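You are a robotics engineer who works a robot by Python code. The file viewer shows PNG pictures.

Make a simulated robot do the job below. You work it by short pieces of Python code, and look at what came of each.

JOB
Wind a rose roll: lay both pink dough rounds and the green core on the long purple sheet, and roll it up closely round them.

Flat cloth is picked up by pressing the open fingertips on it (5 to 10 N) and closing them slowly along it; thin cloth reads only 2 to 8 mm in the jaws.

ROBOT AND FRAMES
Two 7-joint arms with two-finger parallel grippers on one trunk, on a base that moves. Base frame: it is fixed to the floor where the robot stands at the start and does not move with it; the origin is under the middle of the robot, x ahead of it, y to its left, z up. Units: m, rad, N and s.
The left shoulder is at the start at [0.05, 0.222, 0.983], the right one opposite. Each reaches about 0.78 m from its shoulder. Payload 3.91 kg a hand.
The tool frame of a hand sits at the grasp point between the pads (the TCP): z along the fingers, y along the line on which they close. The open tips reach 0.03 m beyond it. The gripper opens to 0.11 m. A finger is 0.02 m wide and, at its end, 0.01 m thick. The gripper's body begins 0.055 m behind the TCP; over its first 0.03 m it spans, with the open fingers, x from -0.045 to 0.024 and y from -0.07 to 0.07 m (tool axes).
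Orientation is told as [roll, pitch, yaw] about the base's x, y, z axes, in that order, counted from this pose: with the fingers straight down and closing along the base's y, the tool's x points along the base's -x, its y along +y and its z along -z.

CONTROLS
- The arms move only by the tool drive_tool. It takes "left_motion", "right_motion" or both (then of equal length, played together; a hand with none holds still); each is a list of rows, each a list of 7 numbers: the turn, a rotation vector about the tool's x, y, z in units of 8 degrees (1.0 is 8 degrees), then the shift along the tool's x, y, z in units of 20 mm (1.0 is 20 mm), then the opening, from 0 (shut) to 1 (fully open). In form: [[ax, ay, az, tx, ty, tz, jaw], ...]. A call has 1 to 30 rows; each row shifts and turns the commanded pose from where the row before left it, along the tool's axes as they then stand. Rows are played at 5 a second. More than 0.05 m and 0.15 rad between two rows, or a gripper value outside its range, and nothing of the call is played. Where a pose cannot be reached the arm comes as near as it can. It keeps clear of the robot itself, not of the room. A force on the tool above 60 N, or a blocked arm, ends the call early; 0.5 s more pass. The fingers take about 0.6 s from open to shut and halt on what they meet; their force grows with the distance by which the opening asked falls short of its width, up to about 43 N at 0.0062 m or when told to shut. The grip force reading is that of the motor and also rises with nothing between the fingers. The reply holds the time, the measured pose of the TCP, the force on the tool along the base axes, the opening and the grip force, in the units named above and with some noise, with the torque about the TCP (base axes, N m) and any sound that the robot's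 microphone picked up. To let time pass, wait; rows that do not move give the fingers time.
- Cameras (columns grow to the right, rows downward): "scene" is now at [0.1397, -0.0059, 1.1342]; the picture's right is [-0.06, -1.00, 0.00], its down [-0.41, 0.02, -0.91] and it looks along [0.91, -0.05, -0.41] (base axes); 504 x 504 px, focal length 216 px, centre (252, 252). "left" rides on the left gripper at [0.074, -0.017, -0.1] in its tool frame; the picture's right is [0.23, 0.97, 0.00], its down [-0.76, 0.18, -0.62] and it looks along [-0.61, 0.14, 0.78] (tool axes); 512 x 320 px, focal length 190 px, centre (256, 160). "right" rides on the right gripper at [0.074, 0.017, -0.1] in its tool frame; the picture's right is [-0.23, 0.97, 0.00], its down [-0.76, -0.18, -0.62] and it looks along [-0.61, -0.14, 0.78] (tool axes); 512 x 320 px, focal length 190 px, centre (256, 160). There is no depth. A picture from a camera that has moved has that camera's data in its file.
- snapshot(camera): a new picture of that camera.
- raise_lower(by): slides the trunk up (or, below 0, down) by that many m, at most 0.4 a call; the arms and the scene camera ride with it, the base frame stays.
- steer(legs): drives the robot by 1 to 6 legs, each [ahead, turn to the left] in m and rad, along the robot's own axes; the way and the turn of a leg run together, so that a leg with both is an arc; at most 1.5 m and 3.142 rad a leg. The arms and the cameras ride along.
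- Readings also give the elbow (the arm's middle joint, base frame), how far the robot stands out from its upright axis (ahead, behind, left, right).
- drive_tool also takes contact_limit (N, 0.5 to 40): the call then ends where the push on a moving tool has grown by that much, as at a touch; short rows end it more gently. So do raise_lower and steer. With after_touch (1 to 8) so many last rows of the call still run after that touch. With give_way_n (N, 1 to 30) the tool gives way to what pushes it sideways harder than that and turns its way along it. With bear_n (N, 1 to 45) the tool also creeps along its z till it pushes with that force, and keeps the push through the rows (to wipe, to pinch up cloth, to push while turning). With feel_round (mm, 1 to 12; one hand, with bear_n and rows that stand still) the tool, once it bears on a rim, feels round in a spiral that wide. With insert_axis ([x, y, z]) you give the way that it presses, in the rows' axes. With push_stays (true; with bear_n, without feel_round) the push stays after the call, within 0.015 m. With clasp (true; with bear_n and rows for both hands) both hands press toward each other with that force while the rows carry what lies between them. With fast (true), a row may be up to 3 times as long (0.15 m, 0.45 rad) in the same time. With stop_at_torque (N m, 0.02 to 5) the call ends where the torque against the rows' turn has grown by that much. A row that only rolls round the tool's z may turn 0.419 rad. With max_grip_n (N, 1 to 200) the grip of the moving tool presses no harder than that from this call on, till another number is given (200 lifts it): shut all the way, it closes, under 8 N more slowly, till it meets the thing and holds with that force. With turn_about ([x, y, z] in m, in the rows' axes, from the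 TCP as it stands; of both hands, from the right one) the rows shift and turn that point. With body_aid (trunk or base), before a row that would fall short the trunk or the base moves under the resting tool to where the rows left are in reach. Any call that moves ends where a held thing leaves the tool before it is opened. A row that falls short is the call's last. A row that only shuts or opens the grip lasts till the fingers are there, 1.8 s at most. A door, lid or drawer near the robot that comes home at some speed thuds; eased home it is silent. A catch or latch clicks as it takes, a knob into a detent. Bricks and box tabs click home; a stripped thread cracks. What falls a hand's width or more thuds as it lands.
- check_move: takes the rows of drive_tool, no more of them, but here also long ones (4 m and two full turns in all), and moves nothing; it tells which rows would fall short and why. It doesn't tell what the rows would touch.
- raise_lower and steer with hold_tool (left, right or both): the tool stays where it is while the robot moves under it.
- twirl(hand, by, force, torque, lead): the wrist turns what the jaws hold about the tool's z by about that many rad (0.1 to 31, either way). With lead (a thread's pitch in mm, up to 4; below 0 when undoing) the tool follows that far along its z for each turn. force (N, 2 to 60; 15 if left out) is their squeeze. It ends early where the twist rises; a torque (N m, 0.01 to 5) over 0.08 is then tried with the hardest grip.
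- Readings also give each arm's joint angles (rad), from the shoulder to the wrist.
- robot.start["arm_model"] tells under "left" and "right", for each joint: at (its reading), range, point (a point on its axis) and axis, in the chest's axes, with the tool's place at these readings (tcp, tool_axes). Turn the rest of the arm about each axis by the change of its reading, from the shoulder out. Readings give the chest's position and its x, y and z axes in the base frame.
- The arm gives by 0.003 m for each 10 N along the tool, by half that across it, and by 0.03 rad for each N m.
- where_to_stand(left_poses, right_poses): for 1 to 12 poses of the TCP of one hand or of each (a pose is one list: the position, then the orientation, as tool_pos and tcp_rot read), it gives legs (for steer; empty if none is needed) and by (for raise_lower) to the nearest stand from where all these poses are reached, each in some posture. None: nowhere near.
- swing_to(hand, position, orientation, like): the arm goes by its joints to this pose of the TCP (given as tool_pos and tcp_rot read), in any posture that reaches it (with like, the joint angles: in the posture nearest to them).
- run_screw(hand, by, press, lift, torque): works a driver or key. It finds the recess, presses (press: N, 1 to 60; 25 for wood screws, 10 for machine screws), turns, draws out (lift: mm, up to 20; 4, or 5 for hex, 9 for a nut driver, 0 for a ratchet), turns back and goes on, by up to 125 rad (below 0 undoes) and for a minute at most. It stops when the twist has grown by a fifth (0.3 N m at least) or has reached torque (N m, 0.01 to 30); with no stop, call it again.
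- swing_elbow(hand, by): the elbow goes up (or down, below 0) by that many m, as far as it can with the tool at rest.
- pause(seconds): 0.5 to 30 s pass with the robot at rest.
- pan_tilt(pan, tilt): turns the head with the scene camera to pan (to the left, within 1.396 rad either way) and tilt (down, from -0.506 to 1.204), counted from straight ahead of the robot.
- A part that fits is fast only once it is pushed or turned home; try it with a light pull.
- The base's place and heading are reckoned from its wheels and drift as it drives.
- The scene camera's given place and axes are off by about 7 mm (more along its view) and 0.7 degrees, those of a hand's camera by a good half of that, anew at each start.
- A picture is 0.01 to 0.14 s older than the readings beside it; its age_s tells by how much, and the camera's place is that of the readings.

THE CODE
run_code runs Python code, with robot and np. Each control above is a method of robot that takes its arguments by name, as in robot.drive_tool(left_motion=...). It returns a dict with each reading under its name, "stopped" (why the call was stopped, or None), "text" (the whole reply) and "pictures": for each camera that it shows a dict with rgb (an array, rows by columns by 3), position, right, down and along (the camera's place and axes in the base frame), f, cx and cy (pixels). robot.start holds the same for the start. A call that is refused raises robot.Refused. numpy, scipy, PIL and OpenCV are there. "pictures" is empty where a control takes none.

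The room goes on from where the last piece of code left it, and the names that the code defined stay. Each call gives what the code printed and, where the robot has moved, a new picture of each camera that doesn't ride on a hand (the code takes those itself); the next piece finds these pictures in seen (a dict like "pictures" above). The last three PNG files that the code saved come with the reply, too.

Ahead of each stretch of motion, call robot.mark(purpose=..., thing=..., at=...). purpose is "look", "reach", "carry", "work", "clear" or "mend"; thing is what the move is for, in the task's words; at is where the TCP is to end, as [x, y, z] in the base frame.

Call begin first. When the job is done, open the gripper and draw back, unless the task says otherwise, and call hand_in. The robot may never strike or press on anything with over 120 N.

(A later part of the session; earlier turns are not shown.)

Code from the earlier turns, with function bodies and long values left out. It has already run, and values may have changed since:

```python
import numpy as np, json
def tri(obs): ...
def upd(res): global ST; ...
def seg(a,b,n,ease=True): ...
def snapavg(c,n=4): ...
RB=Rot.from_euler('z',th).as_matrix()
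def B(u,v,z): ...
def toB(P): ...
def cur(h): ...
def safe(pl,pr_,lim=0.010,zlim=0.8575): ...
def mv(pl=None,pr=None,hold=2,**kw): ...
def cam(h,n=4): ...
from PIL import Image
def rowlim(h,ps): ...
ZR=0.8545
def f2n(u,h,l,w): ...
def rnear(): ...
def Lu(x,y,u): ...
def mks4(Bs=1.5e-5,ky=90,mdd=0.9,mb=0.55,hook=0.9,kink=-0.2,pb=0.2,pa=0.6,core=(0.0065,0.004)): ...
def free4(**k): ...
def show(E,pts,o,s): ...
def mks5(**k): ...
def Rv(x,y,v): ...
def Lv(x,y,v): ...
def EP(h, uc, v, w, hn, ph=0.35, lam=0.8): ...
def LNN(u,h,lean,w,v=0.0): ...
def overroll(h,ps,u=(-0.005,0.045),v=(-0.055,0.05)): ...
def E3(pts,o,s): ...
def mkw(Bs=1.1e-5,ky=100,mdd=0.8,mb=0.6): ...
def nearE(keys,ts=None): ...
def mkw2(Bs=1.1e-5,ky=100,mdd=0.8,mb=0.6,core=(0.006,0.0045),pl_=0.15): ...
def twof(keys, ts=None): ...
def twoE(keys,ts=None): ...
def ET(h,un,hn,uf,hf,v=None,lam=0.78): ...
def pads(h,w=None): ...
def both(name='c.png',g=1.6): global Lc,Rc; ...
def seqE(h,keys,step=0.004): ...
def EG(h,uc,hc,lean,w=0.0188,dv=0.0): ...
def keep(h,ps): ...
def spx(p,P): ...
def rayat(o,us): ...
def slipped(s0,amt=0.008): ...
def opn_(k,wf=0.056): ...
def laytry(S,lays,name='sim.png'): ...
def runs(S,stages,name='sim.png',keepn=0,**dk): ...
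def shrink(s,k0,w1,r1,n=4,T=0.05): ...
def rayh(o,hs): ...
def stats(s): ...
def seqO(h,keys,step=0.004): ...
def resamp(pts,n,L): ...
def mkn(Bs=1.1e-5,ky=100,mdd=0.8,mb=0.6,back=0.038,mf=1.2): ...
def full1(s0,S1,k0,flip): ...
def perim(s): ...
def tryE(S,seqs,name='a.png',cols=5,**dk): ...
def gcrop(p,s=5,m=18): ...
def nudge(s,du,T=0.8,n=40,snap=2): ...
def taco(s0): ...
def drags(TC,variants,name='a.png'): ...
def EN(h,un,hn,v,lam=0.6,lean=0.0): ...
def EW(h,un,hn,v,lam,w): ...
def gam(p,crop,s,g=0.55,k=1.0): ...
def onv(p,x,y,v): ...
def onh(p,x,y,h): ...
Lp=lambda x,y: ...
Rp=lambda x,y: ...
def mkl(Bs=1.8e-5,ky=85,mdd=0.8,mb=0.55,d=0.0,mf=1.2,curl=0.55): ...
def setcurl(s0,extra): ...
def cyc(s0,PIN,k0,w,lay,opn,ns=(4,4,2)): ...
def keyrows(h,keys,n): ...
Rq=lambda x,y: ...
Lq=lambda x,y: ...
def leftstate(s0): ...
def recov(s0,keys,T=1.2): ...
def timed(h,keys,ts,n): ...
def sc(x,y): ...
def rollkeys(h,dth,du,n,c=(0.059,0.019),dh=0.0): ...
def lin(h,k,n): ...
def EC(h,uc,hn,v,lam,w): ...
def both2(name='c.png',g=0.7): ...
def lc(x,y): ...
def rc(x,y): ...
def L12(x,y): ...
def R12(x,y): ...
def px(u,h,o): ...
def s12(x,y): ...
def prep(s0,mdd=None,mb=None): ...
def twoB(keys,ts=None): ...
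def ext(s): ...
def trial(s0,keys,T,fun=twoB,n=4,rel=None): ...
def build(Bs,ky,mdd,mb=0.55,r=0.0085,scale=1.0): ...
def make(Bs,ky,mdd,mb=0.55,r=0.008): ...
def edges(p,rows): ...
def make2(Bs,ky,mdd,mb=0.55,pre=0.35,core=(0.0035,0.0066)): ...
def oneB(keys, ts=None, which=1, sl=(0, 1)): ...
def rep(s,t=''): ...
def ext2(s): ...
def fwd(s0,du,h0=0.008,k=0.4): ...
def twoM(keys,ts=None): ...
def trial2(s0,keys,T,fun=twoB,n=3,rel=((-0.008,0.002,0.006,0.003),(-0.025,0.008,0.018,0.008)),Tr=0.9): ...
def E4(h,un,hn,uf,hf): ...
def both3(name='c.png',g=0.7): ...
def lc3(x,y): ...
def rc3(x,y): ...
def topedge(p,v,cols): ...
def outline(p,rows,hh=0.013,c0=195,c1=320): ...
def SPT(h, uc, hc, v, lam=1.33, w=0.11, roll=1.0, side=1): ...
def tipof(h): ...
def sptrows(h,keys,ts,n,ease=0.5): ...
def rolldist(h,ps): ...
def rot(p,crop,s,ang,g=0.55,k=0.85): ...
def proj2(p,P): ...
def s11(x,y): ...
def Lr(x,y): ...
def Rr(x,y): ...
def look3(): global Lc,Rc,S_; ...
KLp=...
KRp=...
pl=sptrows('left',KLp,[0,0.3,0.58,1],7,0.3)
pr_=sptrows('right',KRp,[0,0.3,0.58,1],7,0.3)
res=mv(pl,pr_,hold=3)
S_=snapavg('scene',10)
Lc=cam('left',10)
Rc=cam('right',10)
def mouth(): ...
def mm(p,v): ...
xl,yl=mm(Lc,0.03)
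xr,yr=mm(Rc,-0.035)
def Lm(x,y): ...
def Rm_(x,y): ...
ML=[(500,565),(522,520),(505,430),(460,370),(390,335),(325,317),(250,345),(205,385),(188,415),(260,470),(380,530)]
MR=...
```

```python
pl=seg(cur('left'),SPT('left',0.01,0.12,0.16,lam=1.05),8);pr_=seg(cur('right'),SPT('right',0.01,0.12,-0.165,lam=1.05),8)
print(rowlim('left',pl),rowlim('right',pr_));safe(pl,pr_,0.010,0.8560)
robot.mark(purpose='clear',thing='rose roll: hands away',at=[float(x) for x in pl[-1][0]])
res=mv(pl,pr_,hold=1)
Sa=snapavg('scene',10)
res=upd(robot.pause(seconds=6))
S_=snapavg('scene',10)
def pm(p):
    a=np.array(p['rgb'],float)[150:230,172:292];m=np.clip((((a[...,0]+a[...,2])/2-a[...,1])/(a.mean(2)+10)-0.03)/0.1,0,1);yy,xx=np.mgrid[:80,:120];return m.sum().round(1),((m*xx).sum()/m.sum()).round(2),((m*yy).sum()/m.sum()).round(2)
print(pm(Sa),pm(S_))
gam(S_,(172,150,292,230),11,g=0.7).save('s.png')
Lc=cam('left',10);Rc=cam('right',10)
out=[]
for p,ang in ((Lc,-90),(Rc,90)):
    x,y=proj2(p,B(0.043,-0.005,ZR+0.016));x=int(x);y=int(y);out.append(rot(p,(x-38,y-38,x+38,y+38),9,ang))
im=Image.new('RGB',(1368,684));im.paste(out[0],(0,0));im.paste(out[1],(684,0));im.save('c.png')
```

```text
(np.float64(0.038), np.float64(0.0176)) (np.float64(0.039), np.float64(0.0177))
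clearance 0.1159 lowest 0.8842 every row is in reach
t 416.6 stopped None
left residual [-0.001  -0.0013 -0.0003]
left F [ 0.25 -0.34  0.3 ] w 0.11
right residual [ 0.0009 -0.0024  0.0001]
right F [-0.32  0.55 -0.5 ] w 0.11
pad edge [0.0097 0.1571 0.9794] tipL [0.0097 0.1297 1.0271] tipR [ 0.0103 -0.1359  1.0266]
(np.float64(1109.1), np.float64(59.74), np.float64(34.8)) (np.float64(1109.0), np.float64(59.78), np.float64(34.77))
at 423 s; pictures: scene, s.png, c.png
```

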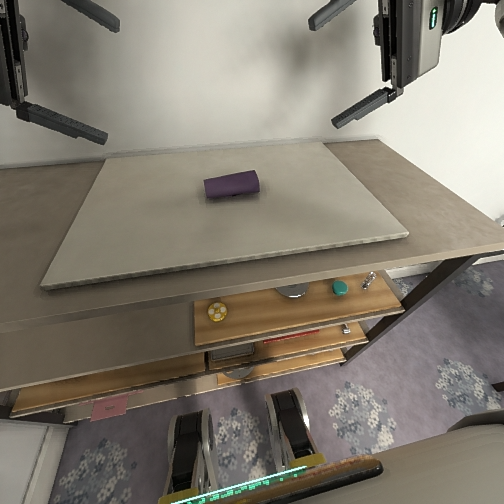

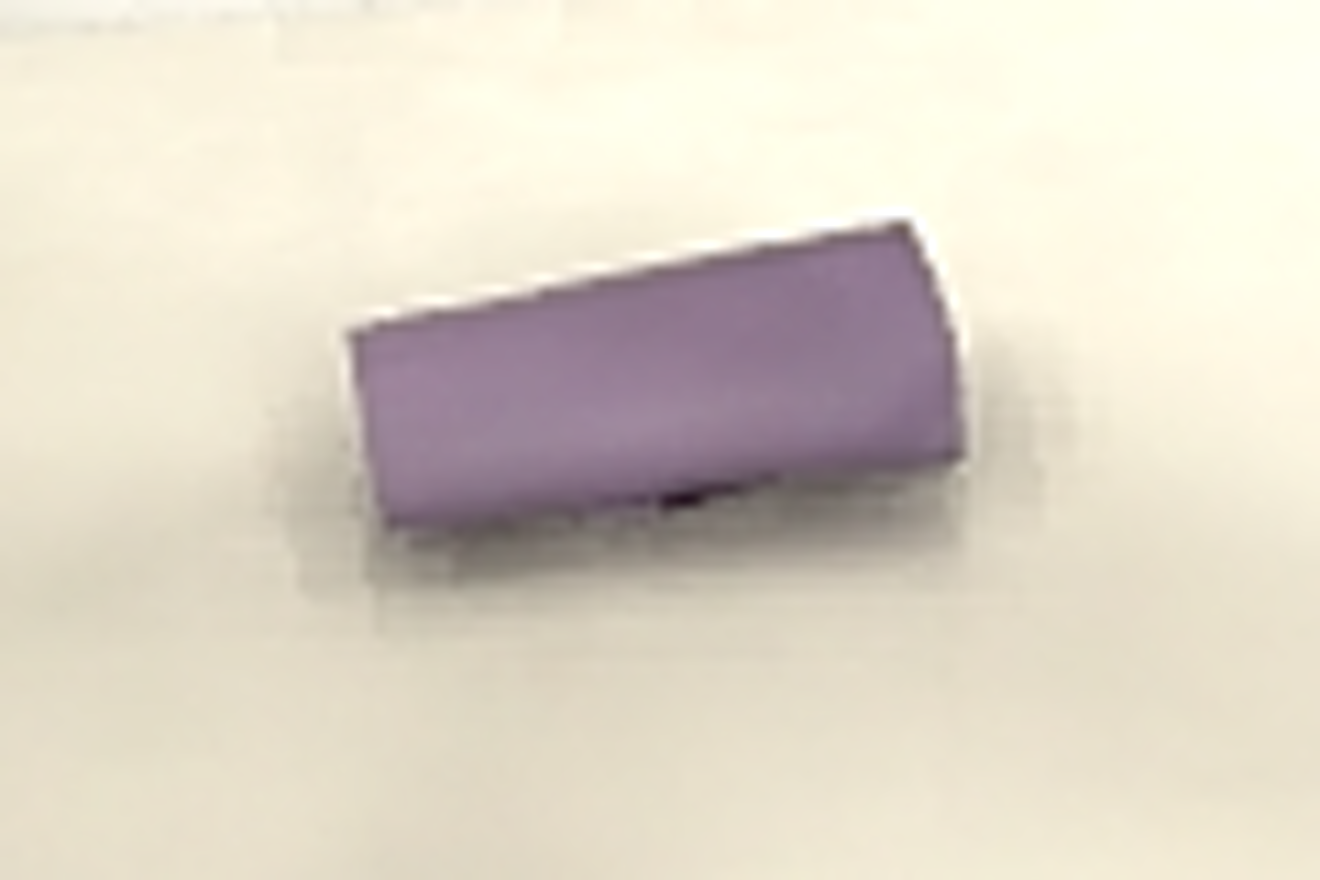

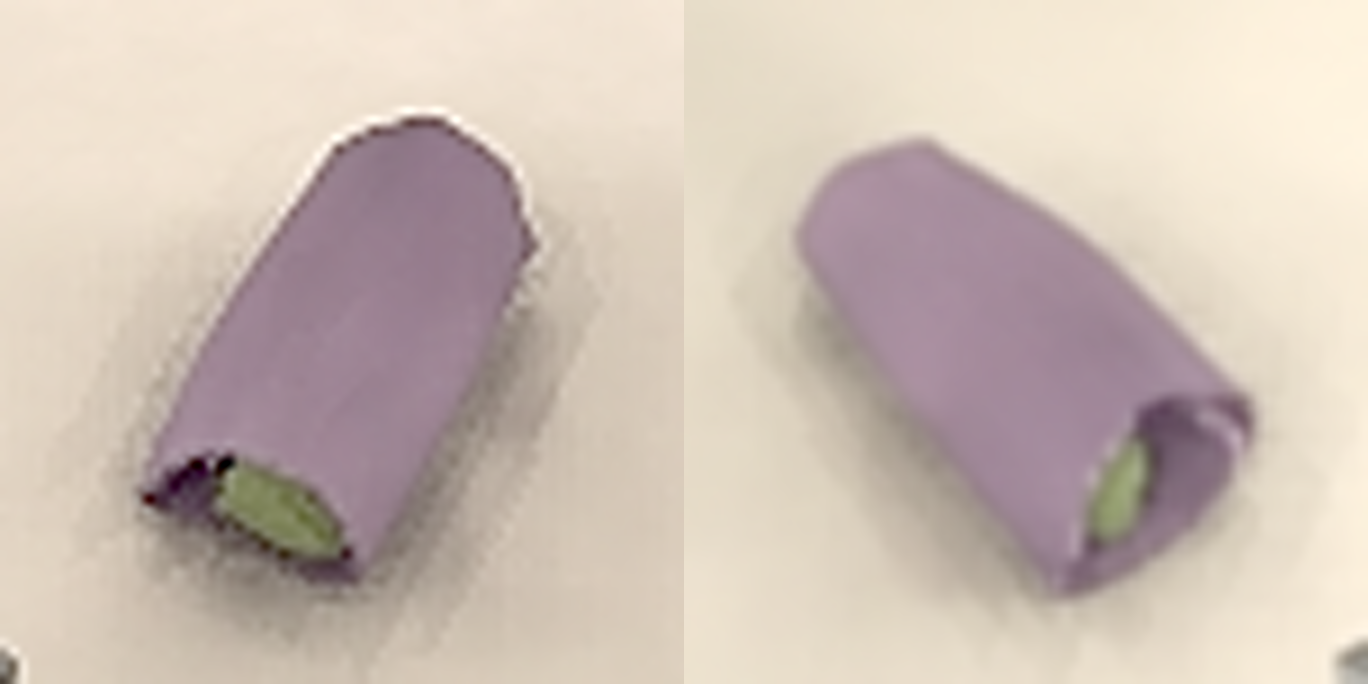

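Request:
hand_in()

```text
Handed in.
```

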